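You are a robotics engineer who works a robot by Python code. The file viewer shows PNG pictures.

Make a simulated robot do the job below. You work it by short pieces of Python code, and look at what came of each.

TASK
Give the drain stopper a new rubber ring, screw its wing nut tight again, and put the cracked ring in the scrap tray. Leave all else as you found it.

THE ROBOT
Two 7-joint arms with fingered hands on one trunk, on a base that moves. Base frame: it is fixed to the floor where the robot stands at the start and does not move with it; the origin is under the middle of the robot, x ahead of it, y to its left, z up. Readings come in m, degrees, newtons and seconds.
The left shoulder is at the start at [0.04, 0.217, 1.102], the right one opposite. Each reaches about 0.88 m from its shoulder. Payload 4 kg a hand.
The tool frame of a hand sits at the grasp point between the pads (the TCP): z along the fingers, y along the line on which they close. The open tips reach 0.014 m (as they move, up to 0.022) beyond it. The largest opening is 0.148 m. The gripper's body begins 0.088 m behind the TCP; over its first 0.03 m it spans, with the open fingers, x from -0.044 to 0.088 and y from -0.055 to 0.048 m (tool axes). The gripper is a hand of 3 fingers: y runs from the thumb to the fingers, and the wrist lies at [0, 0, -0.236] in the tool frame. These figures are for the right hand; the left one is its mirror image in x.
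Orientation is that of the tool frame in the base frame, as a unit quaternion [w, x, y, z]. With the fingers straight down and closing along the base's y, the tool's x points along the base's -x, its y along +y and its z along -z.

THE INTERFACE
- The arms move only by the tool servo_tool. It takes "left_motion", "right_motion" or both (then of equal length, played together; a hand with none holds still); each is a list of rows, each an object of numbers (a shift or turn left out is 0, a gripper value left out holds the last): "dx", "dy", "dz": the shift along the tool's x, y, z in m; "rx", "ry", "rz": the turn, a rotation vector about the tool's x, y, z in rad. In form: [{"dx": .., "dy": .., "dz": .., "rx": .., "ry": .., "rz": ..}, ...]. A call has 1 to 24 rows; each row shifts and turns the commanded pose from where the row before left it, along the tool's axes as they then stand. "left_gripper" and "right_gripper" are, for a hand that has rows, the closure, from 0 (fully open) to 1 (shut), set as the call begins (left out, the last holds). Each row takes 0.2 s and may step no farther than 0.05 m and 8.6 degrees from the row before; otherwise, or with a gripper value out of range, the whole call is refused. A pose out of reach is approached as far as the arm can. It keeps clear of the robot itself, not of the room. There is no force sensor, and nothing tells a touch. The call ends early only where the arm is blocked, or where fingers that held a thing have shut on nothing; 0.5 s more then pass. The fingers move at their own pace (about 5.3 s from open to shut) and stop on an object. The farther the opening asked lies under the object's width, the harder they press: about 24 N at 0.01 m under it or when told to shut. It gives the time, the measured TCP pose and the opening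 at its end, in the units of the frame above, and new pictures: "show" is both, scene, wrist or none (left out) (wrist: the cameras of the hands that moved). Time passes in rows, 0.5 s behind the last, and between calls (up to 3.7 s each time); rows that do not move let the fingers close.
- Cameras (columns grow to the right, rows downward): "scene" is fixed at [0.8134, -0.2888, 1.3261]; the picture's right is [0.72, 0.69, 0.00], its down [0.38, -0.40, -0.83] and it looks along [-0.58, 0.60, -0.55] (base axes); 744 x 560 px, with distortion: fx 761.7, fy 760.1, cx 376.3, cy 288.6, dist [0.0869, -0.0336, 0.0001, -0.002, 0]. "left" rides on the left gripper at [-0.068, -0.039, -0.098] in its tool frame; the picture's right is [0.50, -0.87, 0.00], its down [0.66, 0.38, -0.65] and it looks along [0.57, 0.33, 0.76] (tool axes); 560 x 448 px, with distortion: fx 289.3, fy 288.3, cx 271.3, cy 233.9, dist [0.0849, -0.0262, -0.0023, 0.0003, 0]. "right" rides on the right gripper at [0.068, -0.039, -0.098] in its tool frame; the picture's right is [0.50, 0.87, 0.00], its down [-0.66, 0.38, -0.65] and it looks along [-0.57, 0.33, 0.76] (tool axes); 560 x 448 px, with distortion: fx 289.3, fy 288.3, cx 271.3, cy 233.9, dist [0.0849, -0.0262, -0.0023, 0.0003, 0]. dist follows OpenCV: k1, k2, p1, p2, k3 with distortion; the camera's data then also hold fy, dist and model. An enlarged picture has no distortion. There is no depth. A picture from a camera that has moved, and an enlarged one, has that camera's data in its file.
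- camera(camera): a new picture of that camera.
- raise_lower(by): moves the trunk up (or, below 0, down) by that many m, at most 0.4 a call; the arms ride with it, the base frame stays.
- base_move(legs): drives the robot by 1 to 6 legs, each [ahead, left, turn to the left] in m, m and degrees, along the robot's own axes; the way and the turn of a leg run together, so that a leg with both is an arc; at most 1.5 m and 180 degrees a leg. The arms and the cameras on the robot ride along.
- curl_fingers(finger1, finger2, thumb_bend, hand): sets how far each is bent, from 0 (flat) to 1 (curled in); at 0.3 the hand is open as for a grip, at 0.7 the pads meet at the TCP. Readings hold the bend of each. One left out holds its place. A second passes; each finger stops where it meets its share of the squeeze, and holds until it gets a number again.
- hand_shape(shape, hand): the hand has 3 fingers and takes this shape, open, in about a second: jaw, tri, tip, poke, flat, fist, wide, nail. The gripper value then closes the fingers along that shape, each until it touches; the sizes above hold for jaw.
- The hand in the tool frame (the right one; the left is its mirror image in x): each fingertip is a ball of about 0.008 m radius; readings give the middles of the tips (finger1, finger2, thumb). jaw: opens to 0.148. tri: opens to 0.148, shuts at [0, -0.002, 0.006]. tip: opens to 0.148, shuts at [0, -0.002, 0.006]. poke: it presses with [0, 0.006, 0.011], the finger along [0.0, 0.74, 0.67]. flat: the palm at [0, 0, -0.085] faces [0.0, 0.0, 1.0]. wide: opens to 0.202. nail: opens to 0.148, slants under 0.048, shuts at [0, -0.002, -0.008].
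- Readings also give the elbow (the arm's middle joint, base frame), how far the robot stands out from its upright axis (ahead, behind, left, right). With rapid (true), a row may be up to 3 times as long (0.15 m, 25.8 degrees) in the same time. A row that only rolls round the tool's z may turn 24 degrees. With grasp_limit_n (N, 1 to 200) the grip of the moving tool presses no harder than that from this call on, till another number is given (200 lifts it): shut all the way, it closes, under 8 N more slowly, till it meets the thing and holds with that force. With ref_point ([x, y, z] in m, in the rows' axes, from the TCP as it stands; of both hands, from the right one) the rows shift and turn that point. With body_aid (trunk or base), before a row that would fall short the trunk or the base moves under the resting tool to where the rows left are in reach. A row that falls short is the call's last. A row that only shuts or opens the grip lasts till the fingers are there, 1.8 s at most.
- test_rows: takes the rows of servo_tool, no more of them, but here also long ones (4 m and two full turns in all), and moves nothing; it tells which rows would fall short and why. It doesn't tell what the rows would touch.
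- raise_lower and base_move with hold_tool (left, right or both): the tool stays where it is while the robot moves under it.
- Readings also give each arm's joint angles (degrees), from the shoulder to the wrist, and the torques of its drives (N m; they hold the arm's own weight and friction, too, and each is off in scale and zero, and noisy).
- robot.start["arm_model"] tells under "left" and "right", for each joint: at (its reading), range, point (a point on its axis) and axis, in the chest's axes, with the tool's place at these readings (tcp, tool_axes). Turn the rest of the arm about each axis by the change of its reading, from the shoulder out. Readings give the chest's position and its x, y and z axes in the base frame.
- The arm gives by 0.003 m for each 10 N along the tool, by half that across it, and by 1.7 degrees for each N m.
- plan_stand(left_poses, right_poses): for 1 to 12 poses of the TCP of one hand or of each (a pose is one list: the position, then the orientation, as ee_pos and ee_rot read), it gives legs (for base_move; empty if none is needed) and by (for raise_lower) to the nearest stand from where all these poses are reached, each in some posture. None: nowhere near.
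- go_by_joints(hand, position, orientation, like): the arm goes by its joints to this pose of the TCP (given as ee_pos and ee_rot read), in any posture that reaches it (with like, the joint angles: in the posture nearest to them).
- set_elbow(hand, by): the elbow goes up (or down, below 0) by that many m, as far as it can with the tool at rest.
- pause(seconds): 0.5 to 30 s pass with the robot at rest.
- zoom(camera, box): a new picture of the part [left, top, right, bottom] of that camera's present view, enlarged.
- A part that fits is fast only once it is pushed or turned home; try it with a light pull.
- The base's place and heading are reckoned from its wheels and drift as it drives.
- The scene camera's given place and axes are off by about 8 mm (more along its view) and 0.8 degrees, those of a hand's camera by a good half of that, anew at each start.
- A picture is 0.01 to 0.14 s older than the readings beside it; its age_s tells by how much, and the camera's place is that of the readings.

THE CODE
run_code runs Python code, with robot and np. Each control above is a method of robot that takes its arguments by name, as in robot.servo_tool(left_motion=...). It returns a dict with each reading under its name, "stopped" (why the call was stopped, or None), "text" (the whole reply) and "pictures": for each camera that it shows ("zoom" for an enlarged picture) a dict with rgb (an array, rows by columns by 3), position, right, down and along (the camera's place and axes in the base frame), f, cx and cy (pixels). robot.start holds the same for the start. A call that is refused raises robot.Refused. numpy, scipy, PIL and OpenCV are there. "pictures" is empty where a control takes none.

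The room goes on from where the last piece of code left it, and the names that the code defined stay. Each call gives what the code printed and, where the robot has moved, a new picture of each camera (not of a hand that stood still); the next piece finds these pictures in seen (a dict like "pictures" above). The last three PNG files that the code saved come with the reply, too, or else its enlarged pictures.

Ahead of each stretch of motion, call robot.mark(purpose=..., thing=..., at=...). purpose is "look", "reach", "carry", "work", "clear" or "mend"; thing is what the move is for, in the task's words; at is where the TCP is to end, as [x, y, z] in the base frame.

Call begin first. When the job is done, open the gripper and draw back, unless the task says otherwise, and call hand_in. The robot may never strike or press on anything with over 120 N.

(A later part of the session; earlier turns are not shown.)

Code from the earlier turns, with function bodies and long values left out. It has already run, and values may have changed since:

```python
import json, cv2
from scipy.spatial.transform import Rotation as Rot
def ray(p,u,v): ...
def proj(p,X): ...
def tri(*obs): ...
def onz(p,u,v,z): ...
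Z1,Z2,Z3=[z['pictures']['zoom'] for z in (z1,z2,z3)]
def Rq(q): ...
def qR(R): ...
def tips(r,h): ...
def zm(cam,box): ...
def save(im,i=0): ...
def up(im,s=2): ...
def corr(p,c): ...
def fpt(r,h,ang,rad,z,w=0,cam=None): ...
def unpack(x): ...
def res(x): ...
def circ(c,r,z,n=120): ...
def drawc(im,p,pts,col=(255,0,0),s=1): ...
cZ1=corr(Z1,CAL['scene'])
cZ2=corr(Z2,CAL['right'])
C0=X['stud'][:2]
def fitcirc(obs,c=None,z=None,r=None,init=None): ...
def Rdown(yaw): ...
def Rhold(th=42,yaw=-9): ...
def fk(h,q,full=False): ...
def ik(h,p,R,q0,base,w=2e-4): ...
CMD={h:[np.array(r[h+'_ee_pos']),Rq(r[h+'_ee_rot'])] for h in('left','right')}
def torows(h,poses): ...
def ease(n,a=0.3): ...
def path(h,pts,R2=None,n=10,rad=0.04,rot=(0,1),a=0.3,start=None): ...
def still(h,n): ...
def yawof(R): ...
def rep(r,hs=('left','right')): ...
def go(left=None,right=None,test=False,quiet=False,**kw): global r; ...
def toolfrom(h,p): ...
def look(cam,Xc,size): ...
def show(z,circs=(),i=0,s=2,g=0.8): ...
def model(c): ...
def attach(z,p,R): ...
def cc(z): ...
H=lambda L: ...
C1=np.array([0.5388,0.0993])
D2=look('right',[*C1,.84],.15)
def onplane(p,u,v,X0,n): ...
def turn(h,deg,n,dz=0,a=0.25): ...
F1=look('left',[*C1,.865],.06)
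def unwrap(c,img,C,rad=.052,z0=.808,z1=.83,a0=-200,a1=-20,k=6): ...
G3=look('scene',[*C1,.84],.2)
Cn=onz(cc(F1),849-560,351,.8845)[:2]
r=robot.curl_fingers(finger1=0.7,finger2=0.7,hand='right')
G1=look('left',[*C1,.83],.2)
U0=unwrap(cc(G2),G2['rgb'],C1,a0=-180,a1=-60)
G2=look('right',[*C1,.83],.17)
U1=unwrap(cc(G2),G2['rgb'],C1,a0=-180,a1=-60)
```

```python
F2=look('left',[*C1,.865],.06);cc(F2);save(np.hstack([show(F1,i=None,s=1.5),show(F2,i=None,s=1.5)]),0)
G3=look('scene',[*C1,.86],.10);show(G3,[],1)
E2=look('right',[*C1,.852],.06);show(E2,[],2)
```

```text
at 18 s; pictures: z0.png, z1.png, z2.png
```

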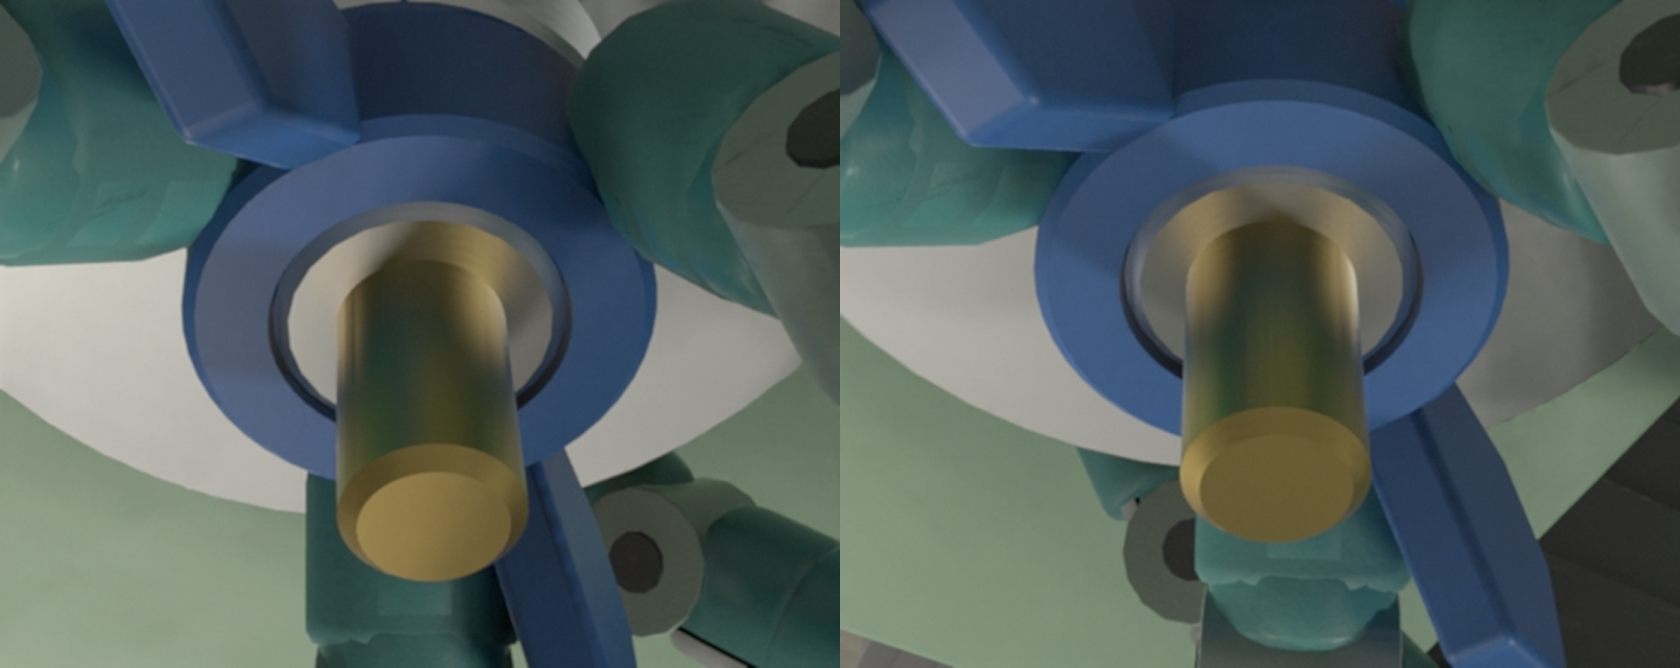

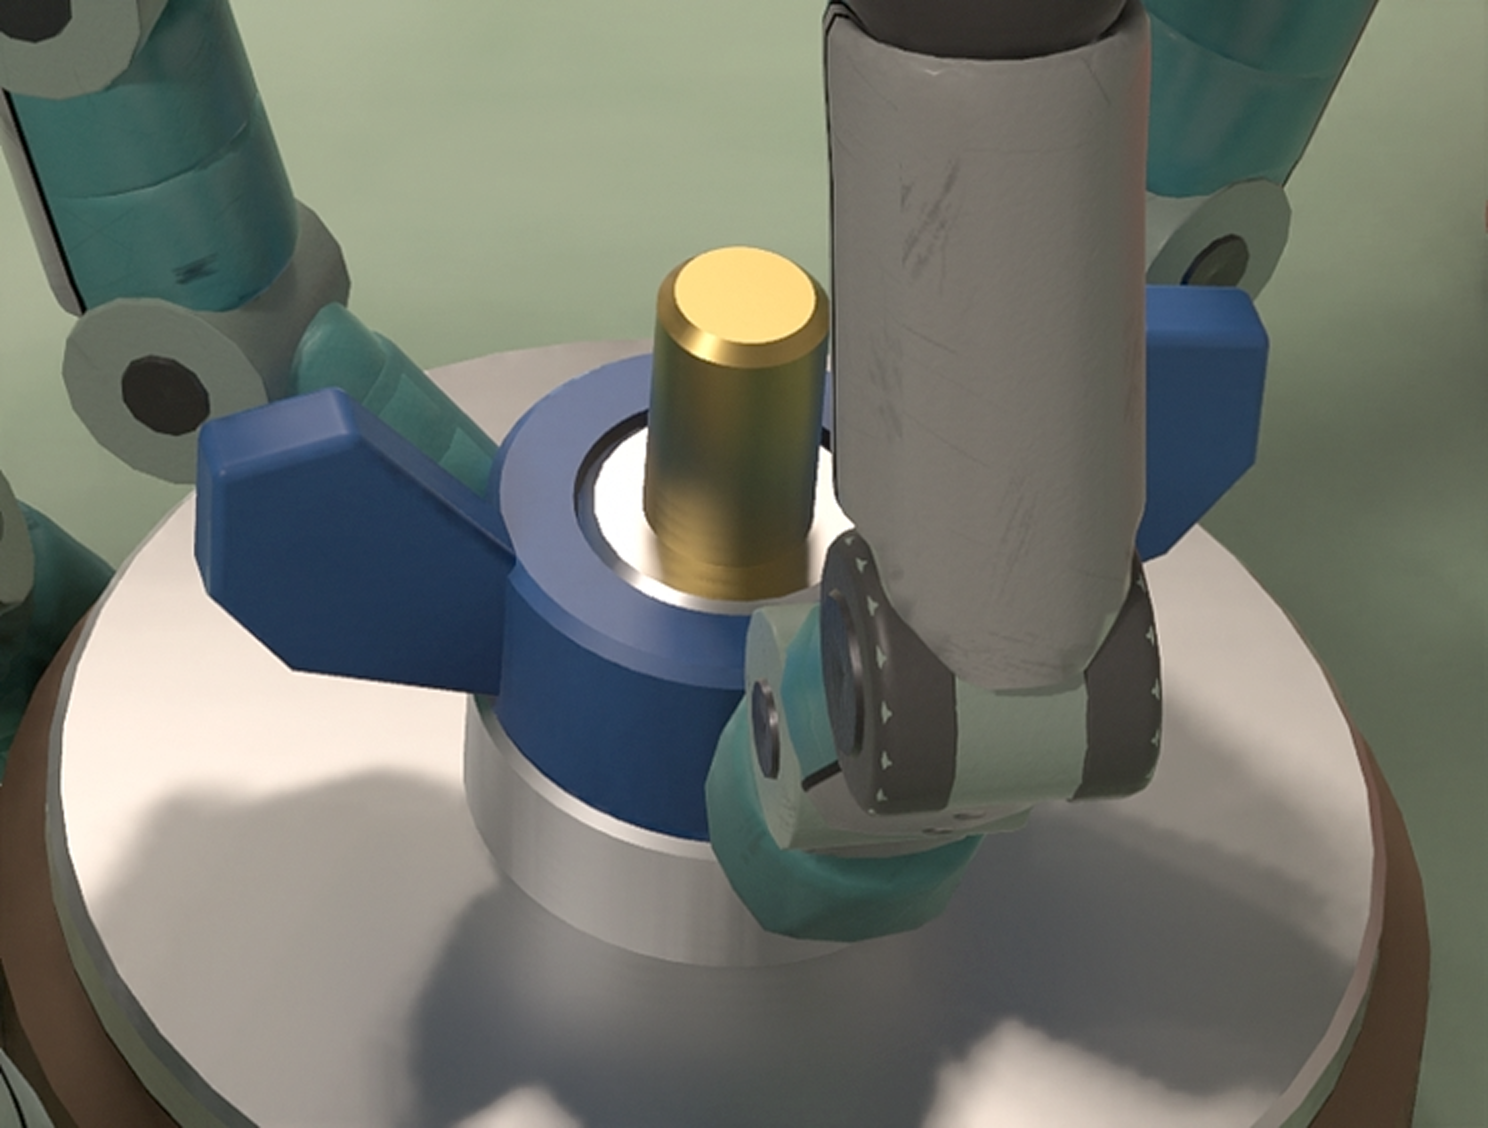

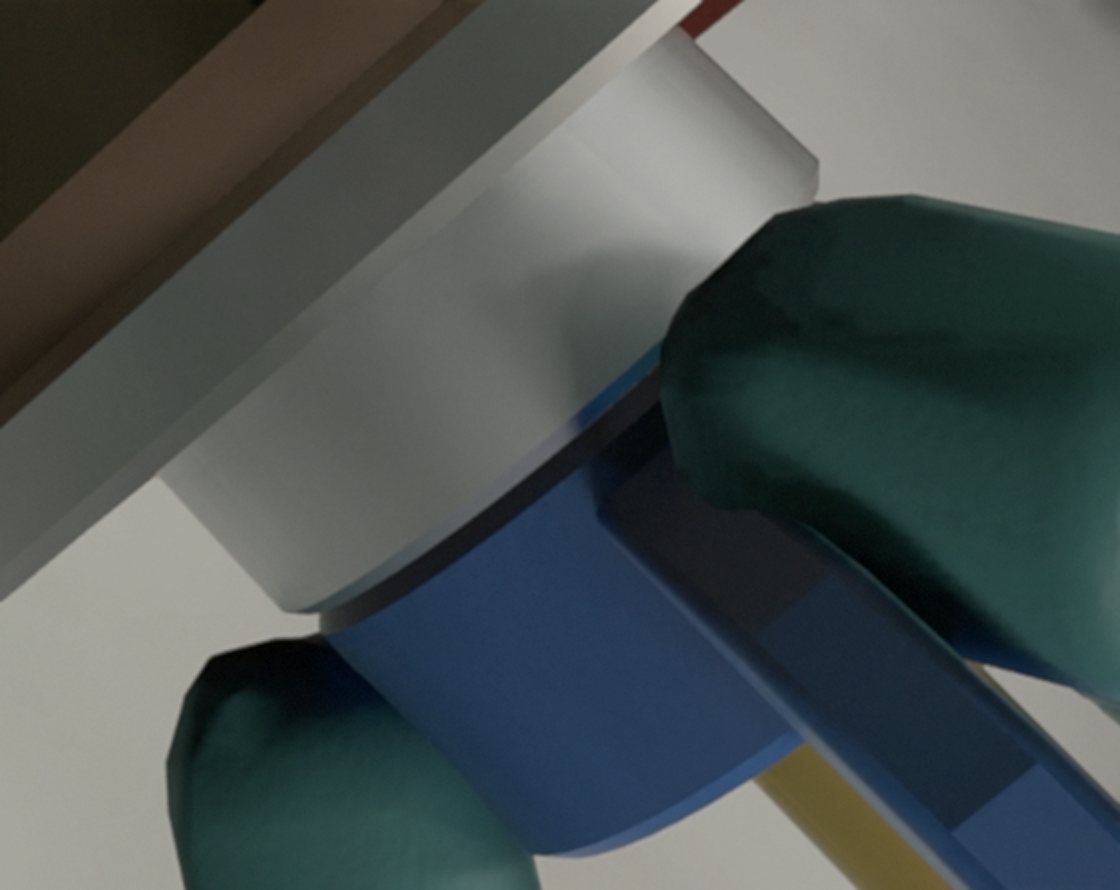

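```python
pl=turn('left',165,12,dz=.005)
go(left=pl,grasp_limit_n=12);rep(r,['right'])
F3=look('left',[*C1,.865],.06);cc(F3);save(np.hstack([show(F2,i=None,s=1.5),show(F3,i=None,s=1.5)]),0)
G2=look('right',[*C1,.84],.14);show(G2,[],1)
G3=look('scene',[*C1,.86],.10);show(G3,[],2,s=1.5)
```

```text
t 21.2 stopped None
left [0.5369 0.0989 0.8605] err mm [-1.9 -0.4 -0.5] rot err [ 0.    0.   -0.09] yaw -145.1 w 0.0349 bend [0.63, 0.62, 0.61]
   q [64.4, 55.6, -57.1, 129.4, -146.5, 137.6, 151.7] tau [11.38, 2.66, 5.87, 1.11, -0.29, -0.08, 0.13]
   tips [[-0.0186, 0.011, 0.0044], [0.02, 0.0105, 0.0058], [-0.0002, -0.0222, 0.0044]]
t 21.2 stopped None
right [0.5325 0.0607 0.7981] err mm [-0.3 -0.5  0.9] rot err [ 0.05 -0.12  0.07] yaw -8.8 w 0.1072 bend [0.41, 0.41, 0.32]
   q [52.4, 3.4, -72.0, 101.6, -142.2, 73.2, 154.0] tau [15.05, -4.25, 5.59, 3.28, 0.25, -0.08, 0.2]
   tips [[0.0548, 0.0271, 0.0079], [-0.054, 0.0268, 0.0086], [0.0005, -0.0817, 0.0062]]
at 21 s; pictures: scene, left, z0.png, z1.png, z2.png
```

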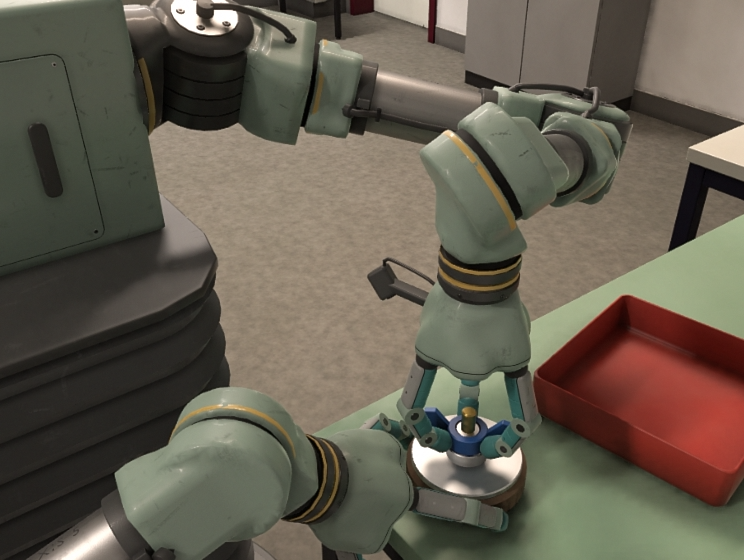

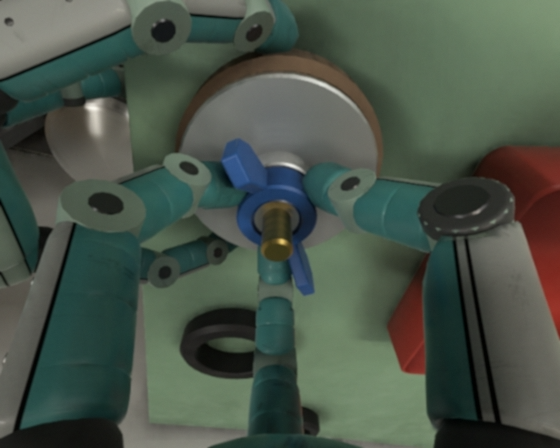

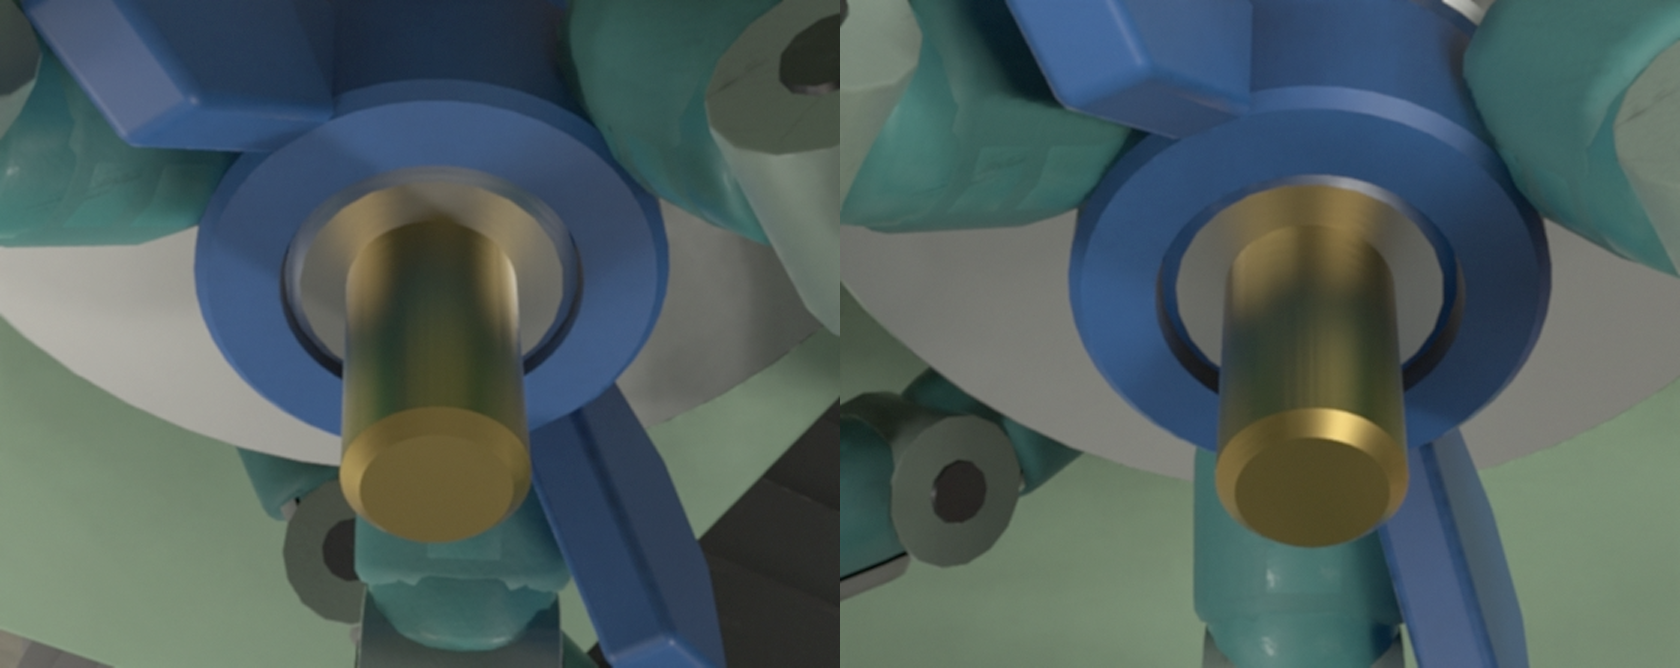

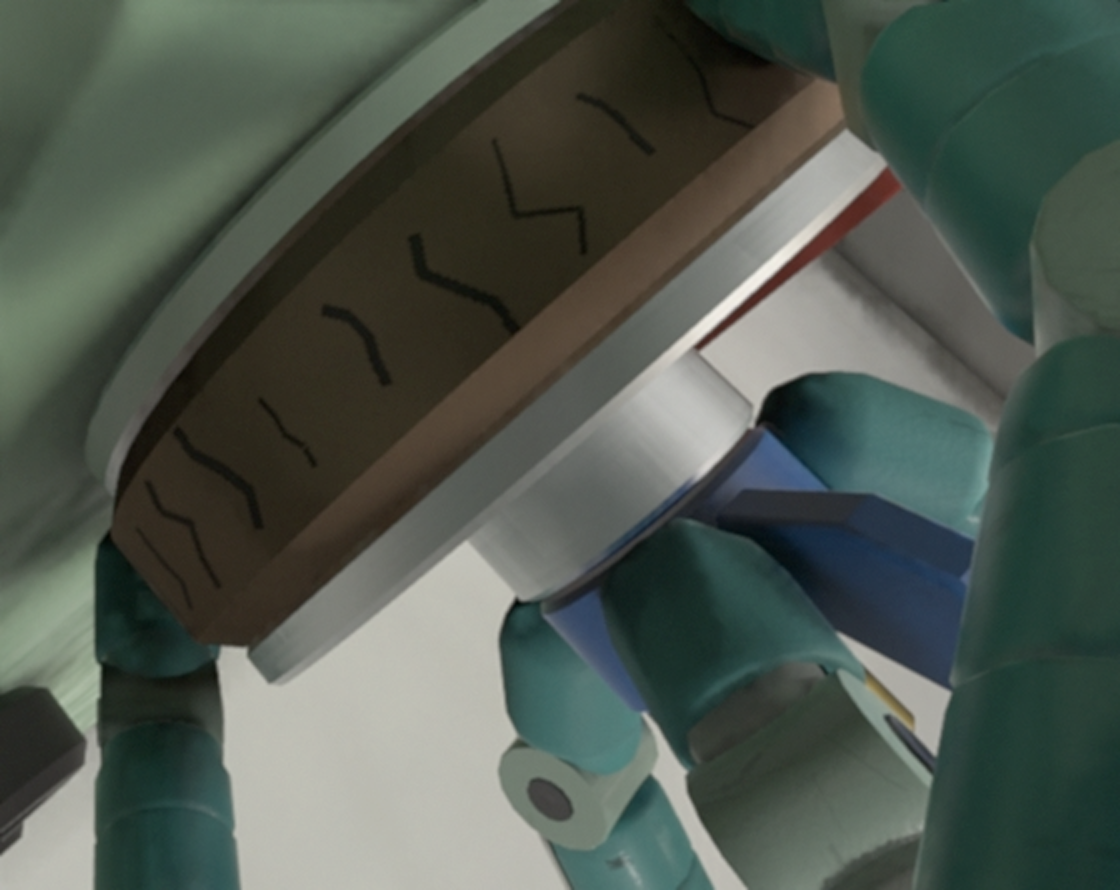

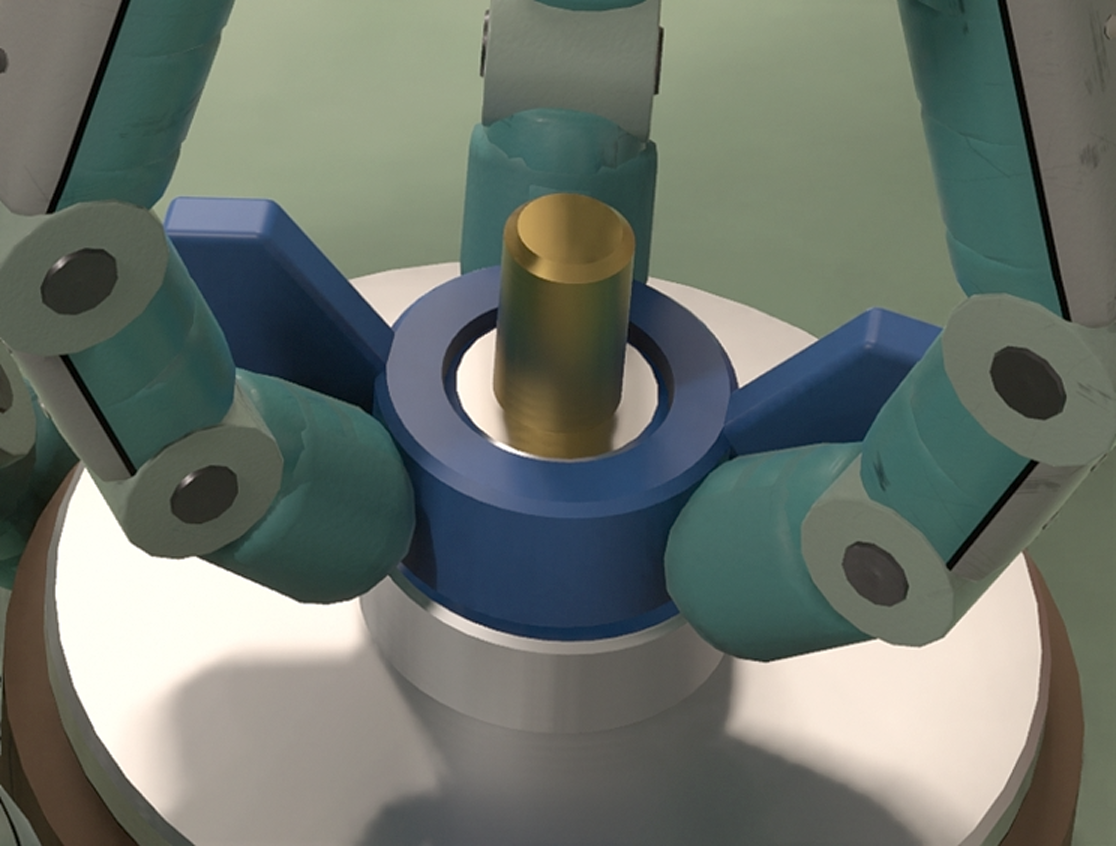

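```python
W1=look('left',[*C1,.87],.12);show(W1,model(C1)[:3],0)
c=cc(G3);s3=lambda u,v:((u+.5)/1.5-.5,(v+.5)/1.5-.5)
st=onz(c,*s3(571,228),.885);a=onz(c,*s3(270,216),.880);b=onz(c,*s3(873,327),.880);print(st,a,b,np.degrees(np.arctan2(*(b-a)[[1,0]])))
```

```text
[0.5388 0.0989 0.885 ] [0.5143 0.0853 0.88  ] [0.5638 0.1121 0.88  ] 28.390870064333235
at 21 s; pictures: z0.png
```

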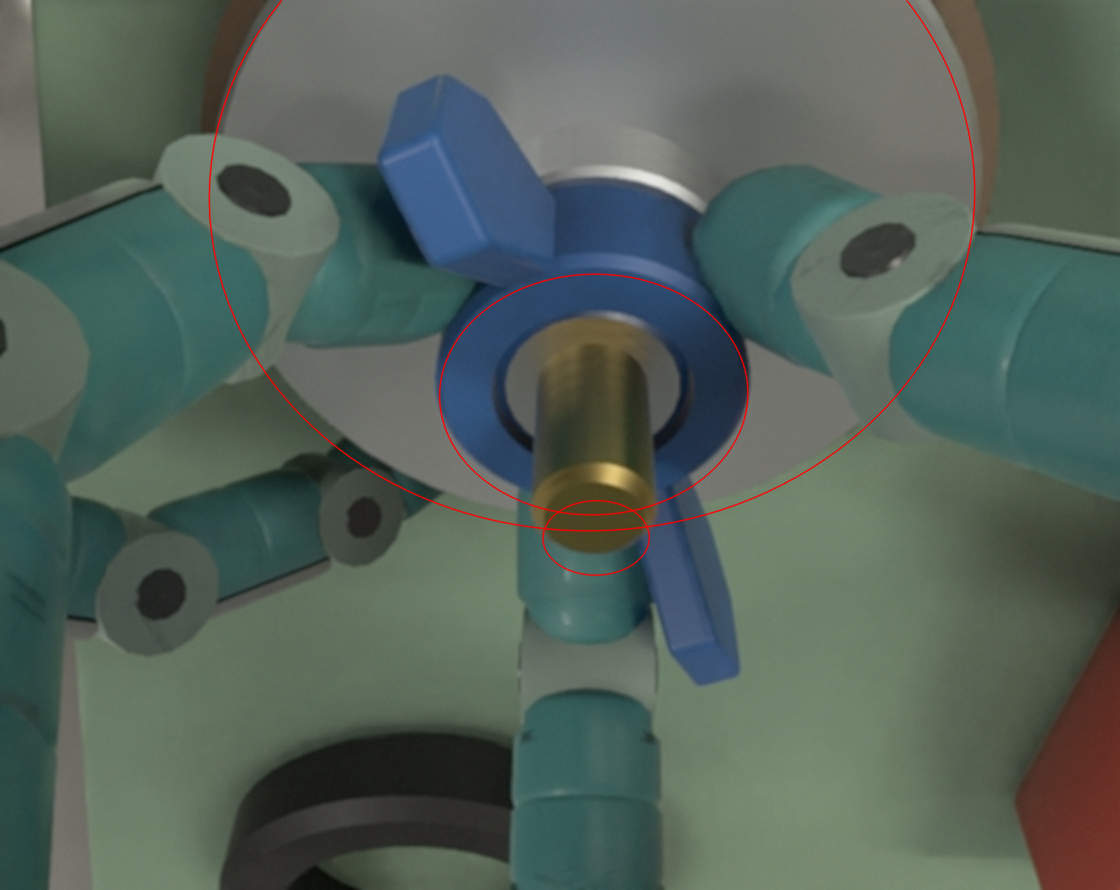

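```python
def regrip(C,deg,zend,clear=0.897,op=0.63,n=16):
    p,R=CMD['left'];top=np.r_[C,clear]
    ps=still('left',2)+path('left',[top],None,4)
    ps+=[(top,Rot.from_euler('z',deg*s,degrees=True).as_matrix()@R) for s in ease(n,.2)]
    go(left=ps,left_gripper=op,quiet=True)
    go(left=path('left',[[*C,zend]],None,5))
C1=np.array([0.5392,0.0992])
robot.mark(purpose='reach',thing='wing nut',at=[float(C1[0]),float(C1[1]),0.864])
regrip(C1,-306.5,.864)
```

```text
t 28.5 stopped None
left [0.538  0.0984 0.8634] err mm [-1.2 -0.8 -0.6] rot err [-0.16  0.    0.04] yaw -91.5 w 0.0552 bend [0.55, 0.55, 0.55]
   q [100.4, 59.5, -103.1, 129.6, -119.8, 100.2, -132.8] tau [11.38, -2.57, 6.0, 0.83, -0.04, -0.12, 0.05]
   tips [[-0.0296, 0.0172, 0.0061], [0.0308, 0.0165, 0.0062], [-0.0001, -0.035, 0.0058]]
at 29 s; pictures: scene, left
```

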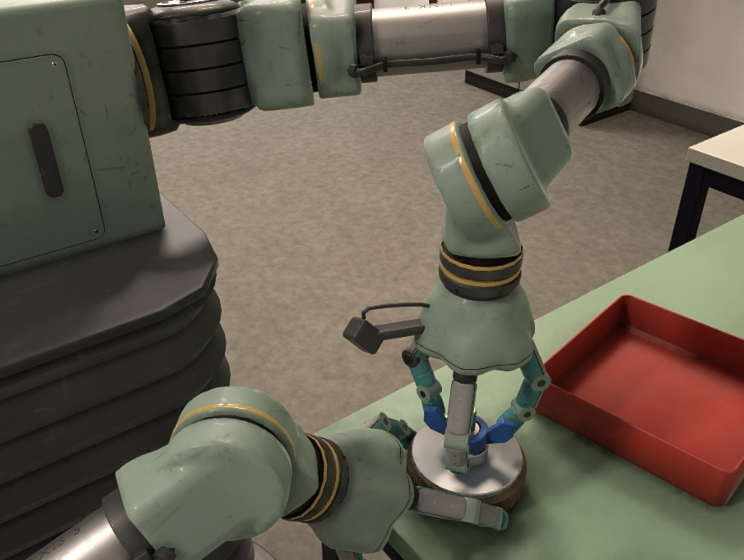

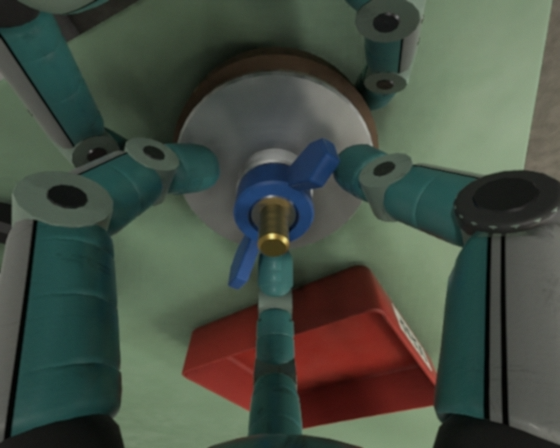

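```python
go(left=path('left',[[*C1,.863]],None,5),left_gripper=0.88,quiet=True)
robot.mark(purpose='work',thing='wing nut',at=[float(C1[0]),float(C1[1]),0.865])
go(left=turn('left',310,20,dz=.0015,a=.2));rep(r,['right'])
F4=look('left',[*C1,.865],.06);cc(F4);save(np.hstack([show(F3,i=None,s=1.5),show(F4,i=None,s=1.5)]),0)
G2=look('right',[*C1,.84],.14);show(G2,[],1,s=1.5)
G3=look('scene',[*C1,.86],.10);show(G3,[],2,s=1.5)
```

```text
t 34.9 stopped None
left [0.5395 0.0986 0.864 ] err mm [ 0.3 -0.6 -0.5] rot err [ 0.51 -0.07  0.04] yaw -141.5 w 0.034 bend [0.63, 0.62, 0.61]
   q [64.4, 55.2, -56.4, 129.4, -147.7, 139.4, 154.1] tau [13.35, 1.71, 6.09, 1.23, -0.05, -0.35, 0.05]
   tips [[-0.0204, 0.0107, 0.005], [0.0207, 0.0116, 0.005], [-0.0005, -0.0225, 0.0053]]
t 34.9 stopped None
right [0.5319 0.0598 0.7977] err mm [-0.9 -1.4  0.5] rot err [ 0.05 -0.12  0.07] yaw -8.8 w 0.1073 bend [0.41, 0.41, 0.32]
   q [52.5, 3.4, -72.0, 101.7, -142.1, 73.3, 154.0] tau [15.01, -3.76, 5.81, 2.86, 0.16, -0.12, 0.2]
   tips [[0.0552, 0.0262, 0.0088], [-0.0536, 0.0282, 0.0084], [0.0005, -0.0817, 0.0062]]
at 35 s; pictures: scene, left, z0.png, z1.png, z2.png
```

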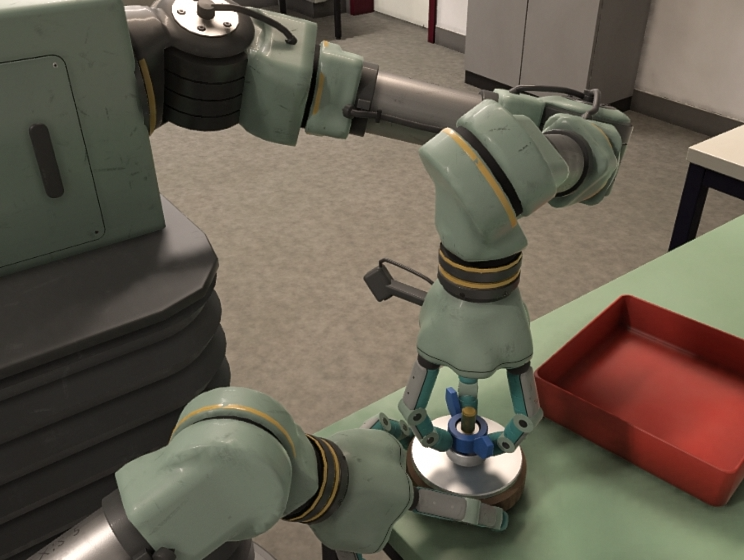

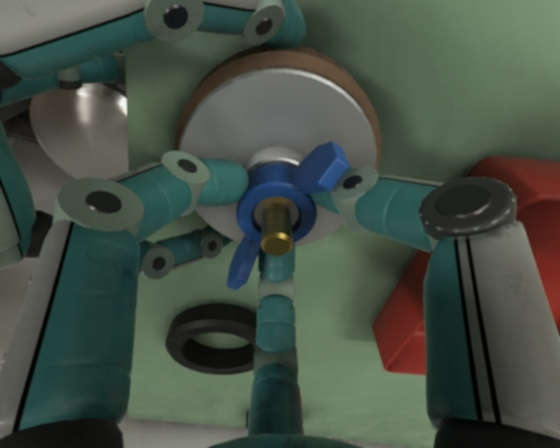

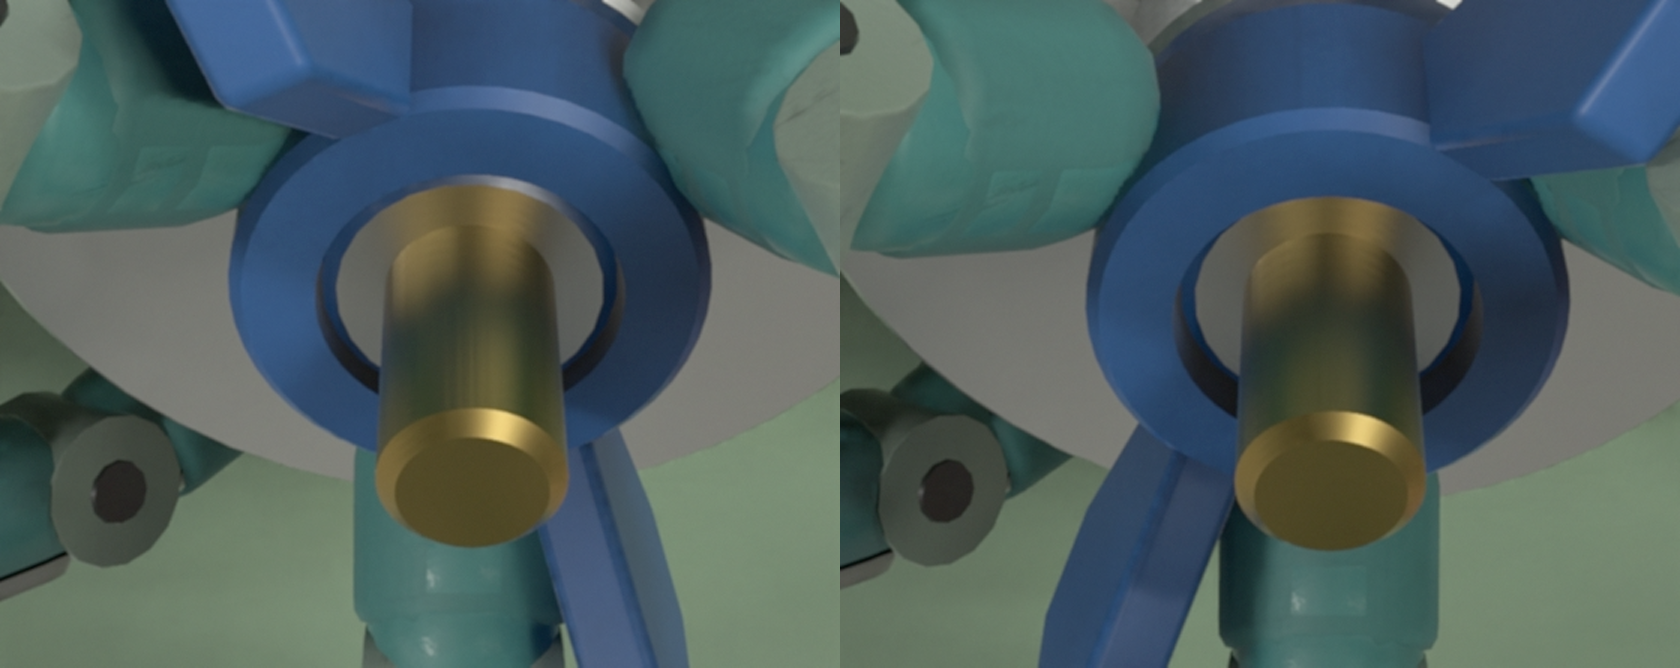

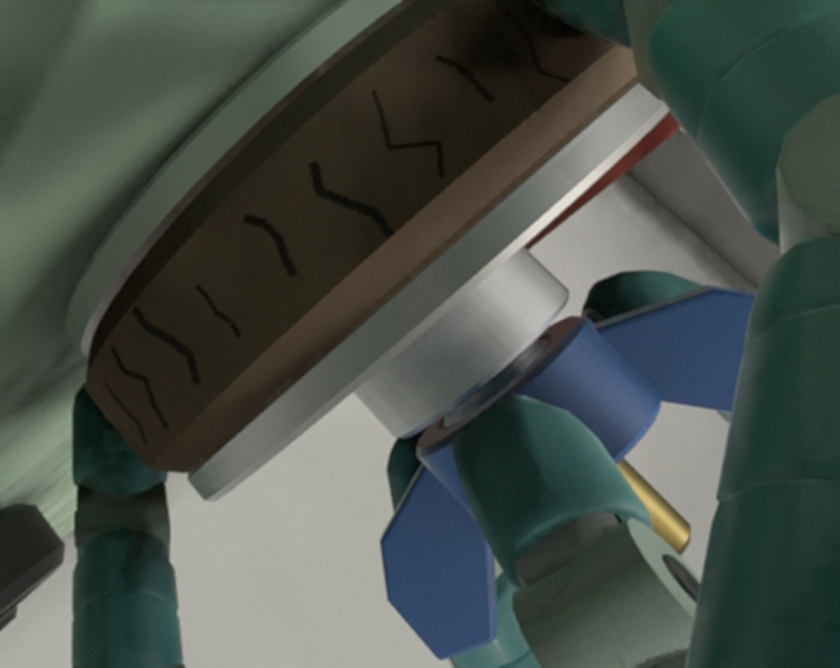

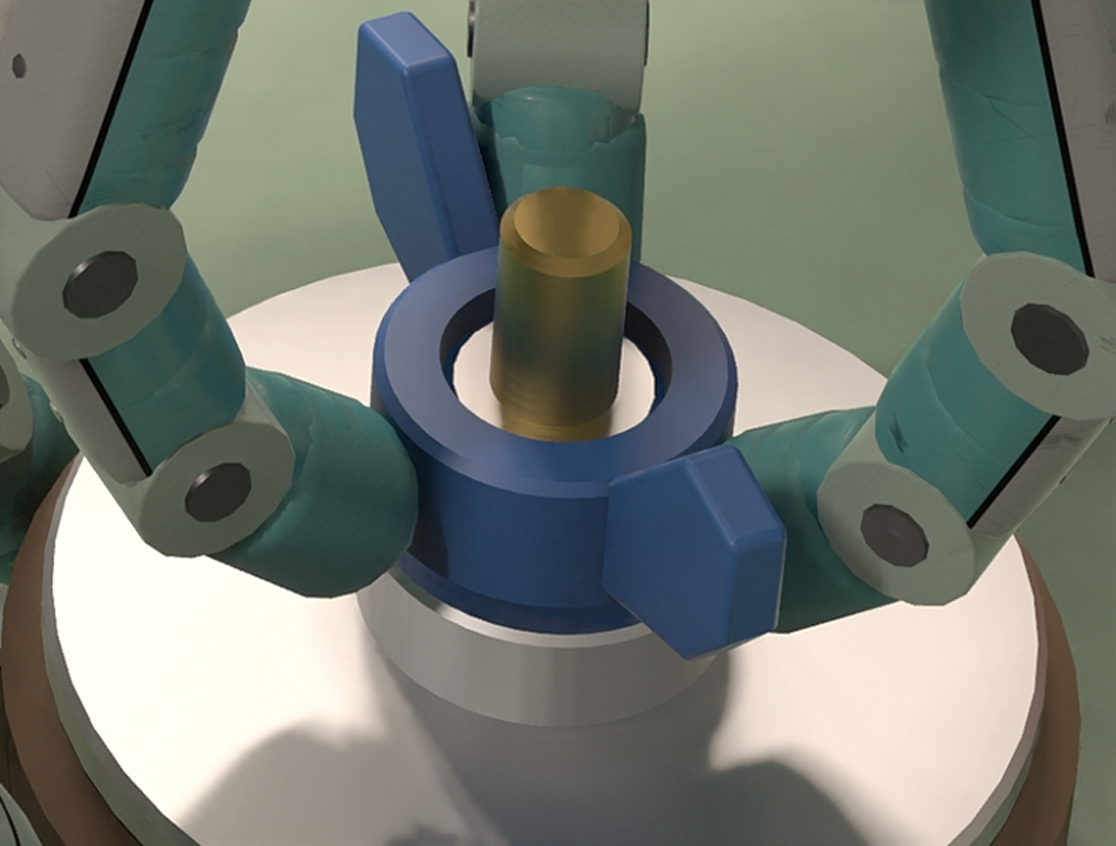

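```python
robot.mark(purpose='carry',thing='wing nut',at=[float(C1[0]),float(C1[1]),0.91])
go(left=path('left',[[*C1,.868]],None,3));rep(r,['right'])
G2=look('right',[*C1,.84],.14);show(G2,[],1,s=1.5)
G3=look('scene',[*C1,.86],.10);show(G3,[],2,s=1.5)
```

```text
t 36.0 stopped None
left [0.5388 0.0995 0.8649] err mm [-0.4  0.3 -3.1] rot err [ 0.25 -0.03 -0.22] yaw -141.7 w 0.0327 bend [0.63, 0.62, 0.61]
   q [64.5, 55.4, -56.2, 129.8, -147.4, 139.6, 154.2] tau [15.12, 3.58, 7.75, 2.1, 0.23, 0.22, 0.12]
   tips [[-0.0187, 0.0109, 0.005], [0.0194, 0.0114, 0.0069], [0.0006, -0.0219, 0.0048]]
t 36.0 stopped None
right [0.5318 0.06   0.7979] err mm [-1.  -1.2  0.7] rot err [ 0.05 -0.17  0.17] yaw -8.7 w 0.1073 bend [0.41, 0.41, 0.32]
   q [52.5, 3.4, -72.0, 101.8, -142.1, 73.3, 154.0] tau [15.7, -3.39, 5.58, 2.62, 0.03, -0.04, 0.2]
   tips [[0.0552, 0.0262, 0.0088], [-0.0536, 0.0282, 0.0084], [0.0005, -0.0817, 0.0062]]
at 36 s; pictures: scene, z1.png, z2.png
```

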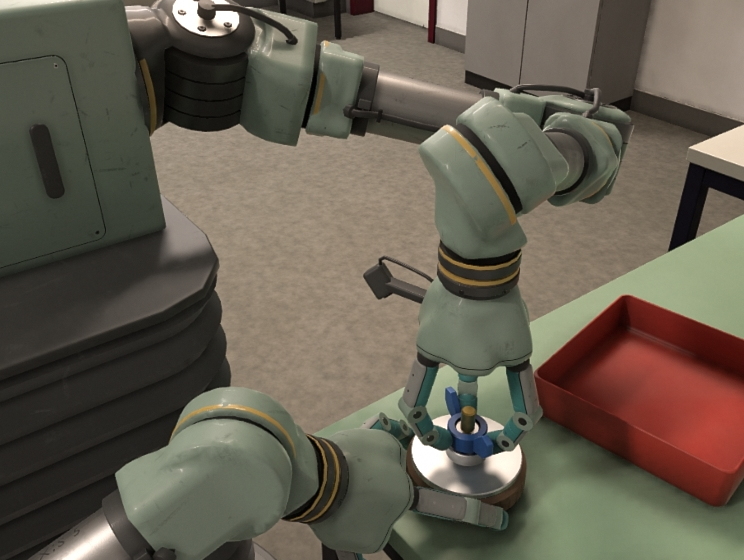

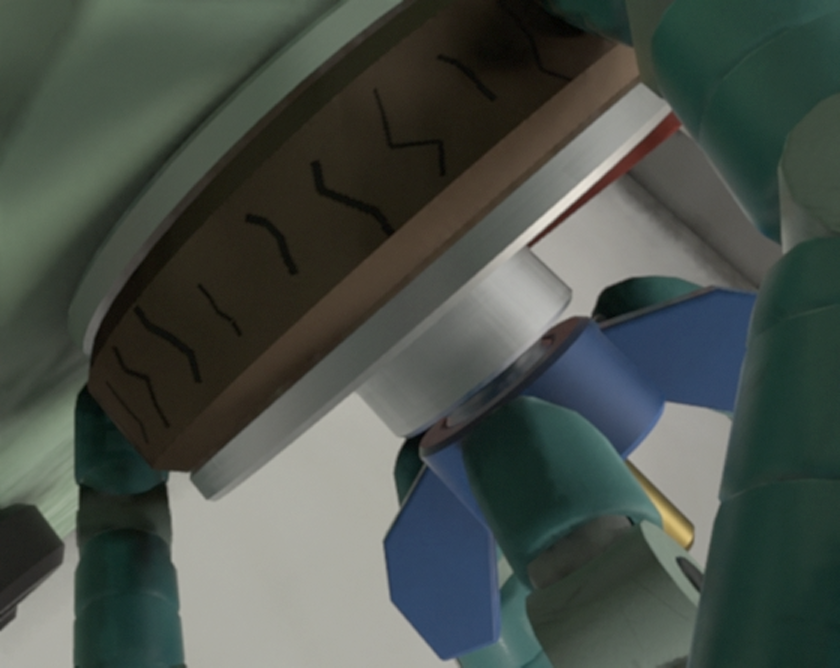

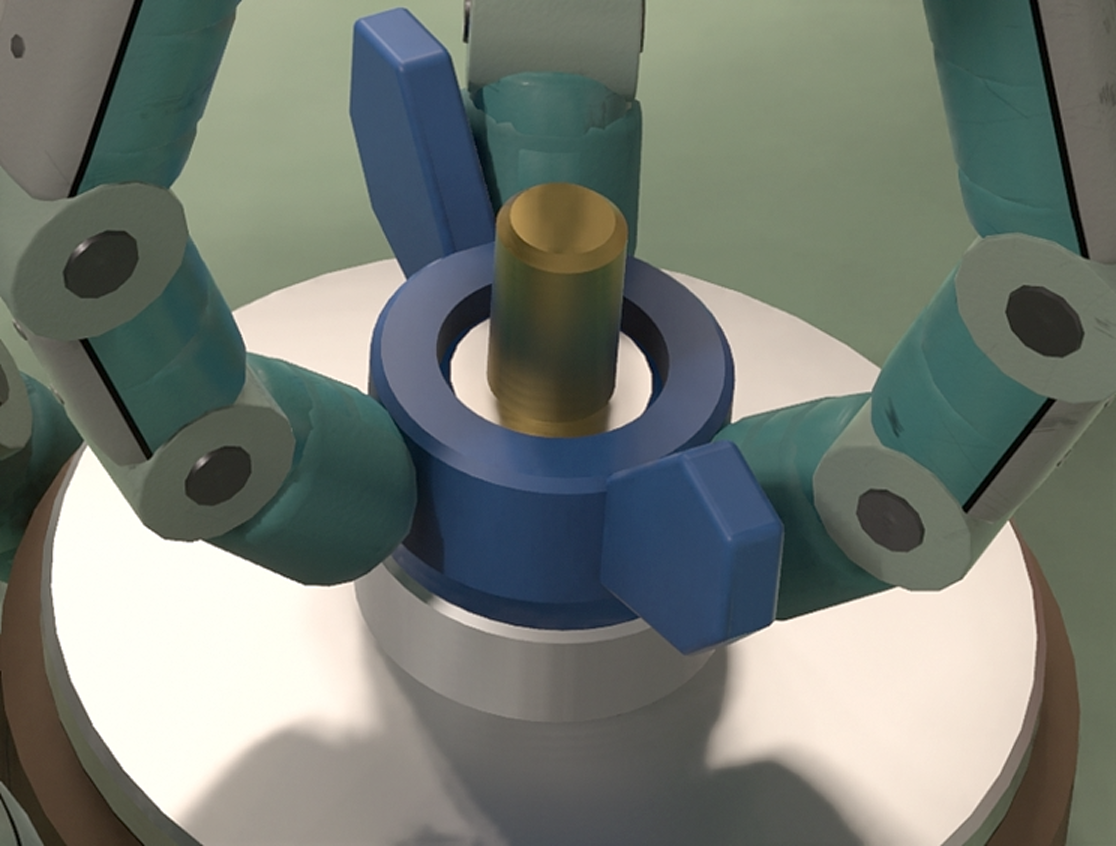

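```python
c=cc(G3);st=onz(c,*s3(562,218),.885);a=onz(c,*s3(418,57),.8828);b=onz(c,*s3(707,455),.8828);wa=np.degrees(np.arctan2(*(b-a)[[1,0]]));print(st,a,b,wa)
y0=yawof(CMD['left'][1])%360
yt=wa+60*np.round((-85-wa)/60);print(y0,yt)
robot.mark(purpose='reach',thing='wing nut',at=[float(C1[0]),float(C1[1]),0.865])
regrip(C1,yt-y0,.866,clear=.899)
go(left=path('left',[[*C1,.865]],None,5),left_gripper=0.88)
robot.mark(purpose='work',thing='wing nut',at=[float(C1[0]),float(C1[1]),0.869])
go(left=turn('left',218-yt,20,dz=.004,a=.2));rep(r,['right'])
G2=look('right',[*C1,.84],.14);show(G2,[],1,s=1.5)
G3=look('scene',[*C1,.86],.10);show(G3,[],2,s=1.5)
```

```text
[0.5376 0.0994 0.885 ] [0.5123 0.1095 0.8828] [0.5647 0.086  0.8828] -24.103053112866107
218.4999999999999 -84.1030531128661
t 43.2 stopped None
left [0.5383 0.099  0.8644] err mm [-0.9 -0.2 -1.6] rot err [ 0.18 -0.32  0.26] yaw -83.8 w 0.0543 bend [0.56, 0.55, 0.55]
   q [100.3, 59.3, -102.8, 129.7, -120.2, 100.9, -125.3] tau [11.45, -2.42, 5.61, 0.17, -0.03, -0.12, 0.01]
   tips [[-0.0302, 0.017, 0.0066], [0.0307, 0.0185, 0.0066], [0.0, -0.0351, 0.0058]]
t 45.1 stopped None
left [0.5376 0.1003 0.865 ] err mm [-1.6  1.1  0. ] rot err [ 0.18 -0.32  0.26] yaw -83.8 w 0.0312 bend [0.62, 0.62, 0.62]
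   q [100.2, 59.3, -102.8, 129.8, -120.3, 100.8, -125.1] tau [11.59, -2.83, 6.26, 0.97, 0.08, -0.2, 0.06]
   tips [[-0.02, 0.0111, 0.0048], [0.02, 0.0114, 0.0045], [-0.0003, -0.0218, 0.0055]]
t 49.5 stopped None
left [0.538  0.0999 0.8673] err mm [-1.2  0.7 -1.7] rot err [ 0.07  0.15 -0.19] yaw -142.2 w 0.0312 bend [0.63, 0.62, 0.62]
   q [65.1, 55.7, -57.2, 129.3, -146.1, 138.1, 154.4] tau [13.32, 1.92, 7.15, 1.28, 0.17, 0.01, 0.11]
   tips [[-0.0197, 0.011, 0.0049], [0.02, 0.0114, 0.0045], [-0.0003, -0.0218, 0.0055]]
t 49.5 stopped None
right [0.5318 0.0598 0.7977] err mm [-1.  -1.4  0.5] rot err [ 0.06 -0.02  0.11] yaw -8.9 w 0.1074 bend [0.41, 0.41, 0.32]
   q [52.3, 3.4, -72.1, 101.6, -142.1, 73.1, 153.9] tau [15.08, -3.54, 5.72, 2.6, -0.03, -0.05, 0.18]
   tips [[0.0545, 0.0261, 0.0077], [-0.0536, 0.0282, 0.0084], [0.0005, -0.0817, 0.0062]]
at 49 s; pictures: scene, z1.png, z2.png
```

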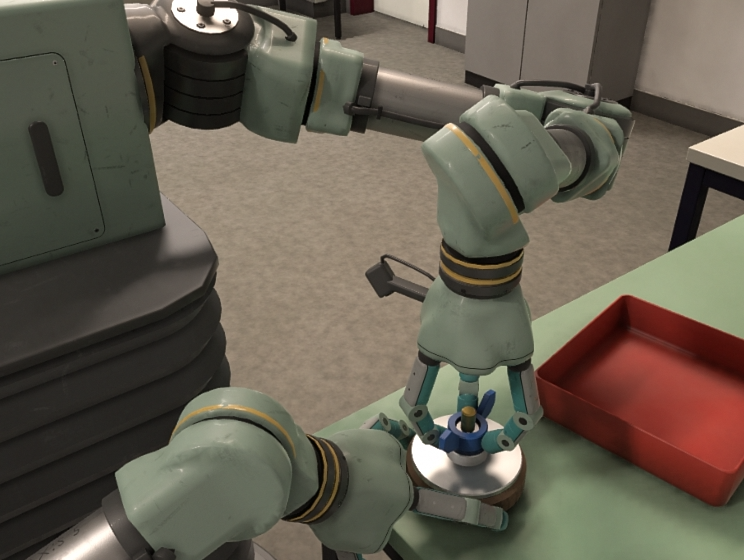

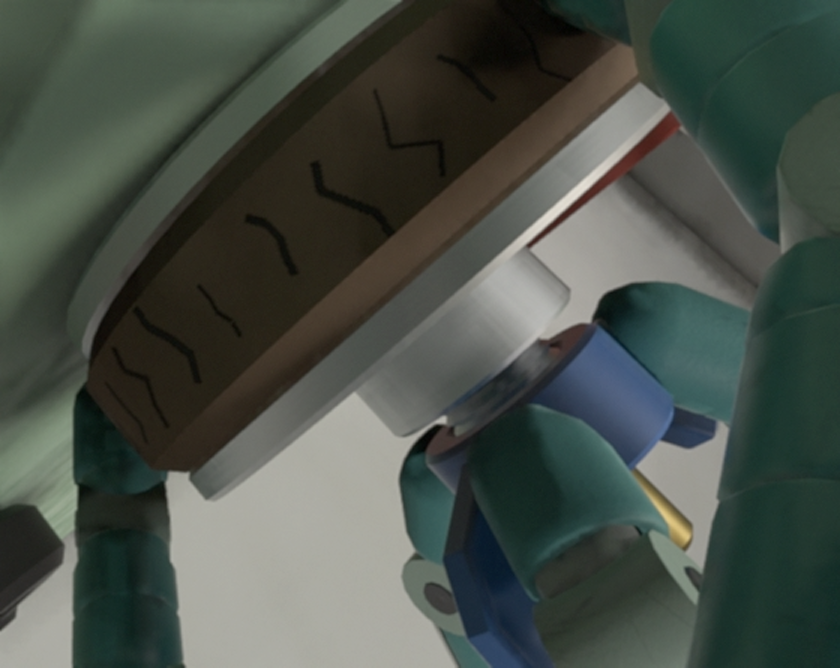

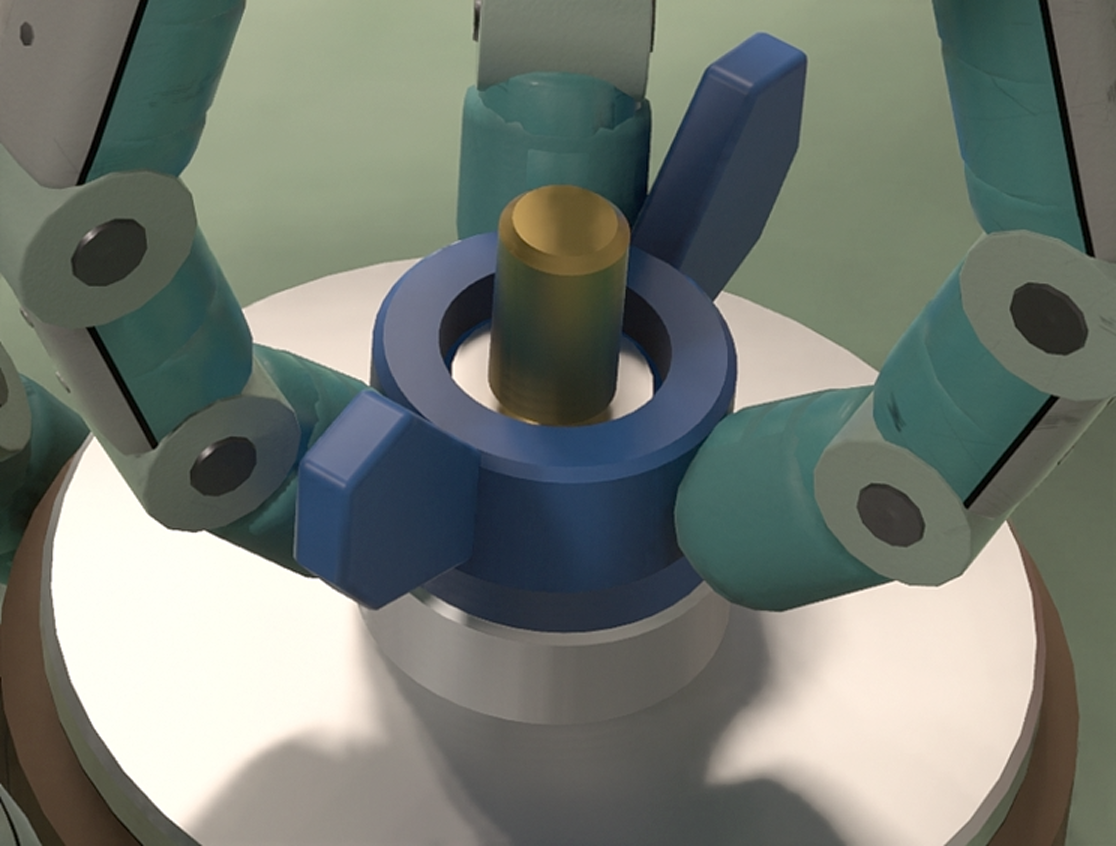

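```python
c=cc(G3);a=onz(c,*s3(729,76),.8845);b=onz(c,*s3(392,404),.8845);wa=np.degrees(np.arctan2(*(b-a)[[1,0]]));print(a,b,wa)
def stroke_off(wa,z):
    y0=yawof(CMD['left'][1])%360
    yt=wa+60*np.round((-88-wa)/60);print(y0,yt)
    robot.mark(purpose='reach',thing='wing nut',at=[float(C1[0]),float(C1[1]),z])
    regrip(C1,yt-y0,z+.001,clear=z+.034)
    go(left=path('left',[[*C1,z]],None,5),left_gripper=0.88)
    robot.mark(purpose='work',thing='wing nut',at=[float(C1[0]),float(C1[1]),z+.0045])
    go(left=turn('left',218-yt,20,dz=.0045,a=.2));rep(r,['right'])
stroke_off(wa,.8667)
G2=look('right',[*C1,.84],.14);show(G2,[],1,s=1.5)
G3=look('scene',[*C1,.86],.10);show(G3,[],2,s=1.5)
```

```text
[0.5365 0.1261 0.8845] [0.5415 0.0703 0.8845] -84.85107996387819
217.99999999999991 -84.85107996387819
t 57.0 stopped None
left [0.5358 0.0995 0.8671] err mm [-3.4  0.3 -0.6] rot err [-0.08 -0.08  0.12] yaw -84.7 w 0.0548 bend [0.56, 0.55, 0.55]
   q [100.3, 59.5, -102.6, 129.7, -119.7, 100.9, -126.4] tau [11.32, -2.85, 6.01, 0.78, -0.02, -0.11, 0.07]
   tips [[-0.0298, 0.0165, 0.0058], [0.0312, 0.017, 0.0064], [0.0001, -0.0343, 0.0062]]
t 59.3 stopped None
left [0.5384 0.0981 0.8653] err mm [-0.8 -1.1 -1.4] rot err [-0.08 -0.08  0.12] yaw -84.7 w 0.0293 bend [0.63, 0.62, 0.62]
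   q [100.2, 59.4, -102.6, 129.4, -119.7, 100.7, -126.6] tau [12.81, -1.81, 6.29, -0.14, -0.37, 0.05, 0.03]
   tips [[-0.0188, 0.01, 0.0065], [0.021, 0.0119, 0.0065], [-0.0007, -0.0214, 0.0048]]
t 63.8 stopped None
left [0.5388 0.0999 0.8693] err mm [-0.4  0.7 -1.9] rot err [-0.07  0.22 -0.08] yaw -142.1 w 0.0279 bend [0.63, 0.61, 0.62]
   q [64.9, 55.6, -55.9, 129.5, -146.5, 139.4, 153.7] tau [15.07, 2.85, 8.39, 1.31, -0.31, -0.09, 0.13]
   tips [[-0.0185, 0.0111, 0.0066], [0.021, 0.0119, 0.0065], [-0.0007, -0.0214, 0.0048]]
t 63.8 stopped None
right [0.5332 0.0598 0.797 ] err mm [ 0.4 -1.4 -0.2] rot err [0.07 0.13 0.05] yaw -9.1 w 0.108 bend [0.41, 0.41, 0.32]
   q [52.4, 3.4, -72.0, 101.7, -142.2, 73.2, 154.1] tau [15.21, -4.29, 5.04, 2.76, 0.31, 0.18, 0.1]
   tips [[0.0536, 0.0274, 0.0084], [-0.0536, 0.0282, 0.0084], [0.0005, -0.0817, 0.0062]]
at 64 s; pictures: scene, left, z1.png, z2.png
```

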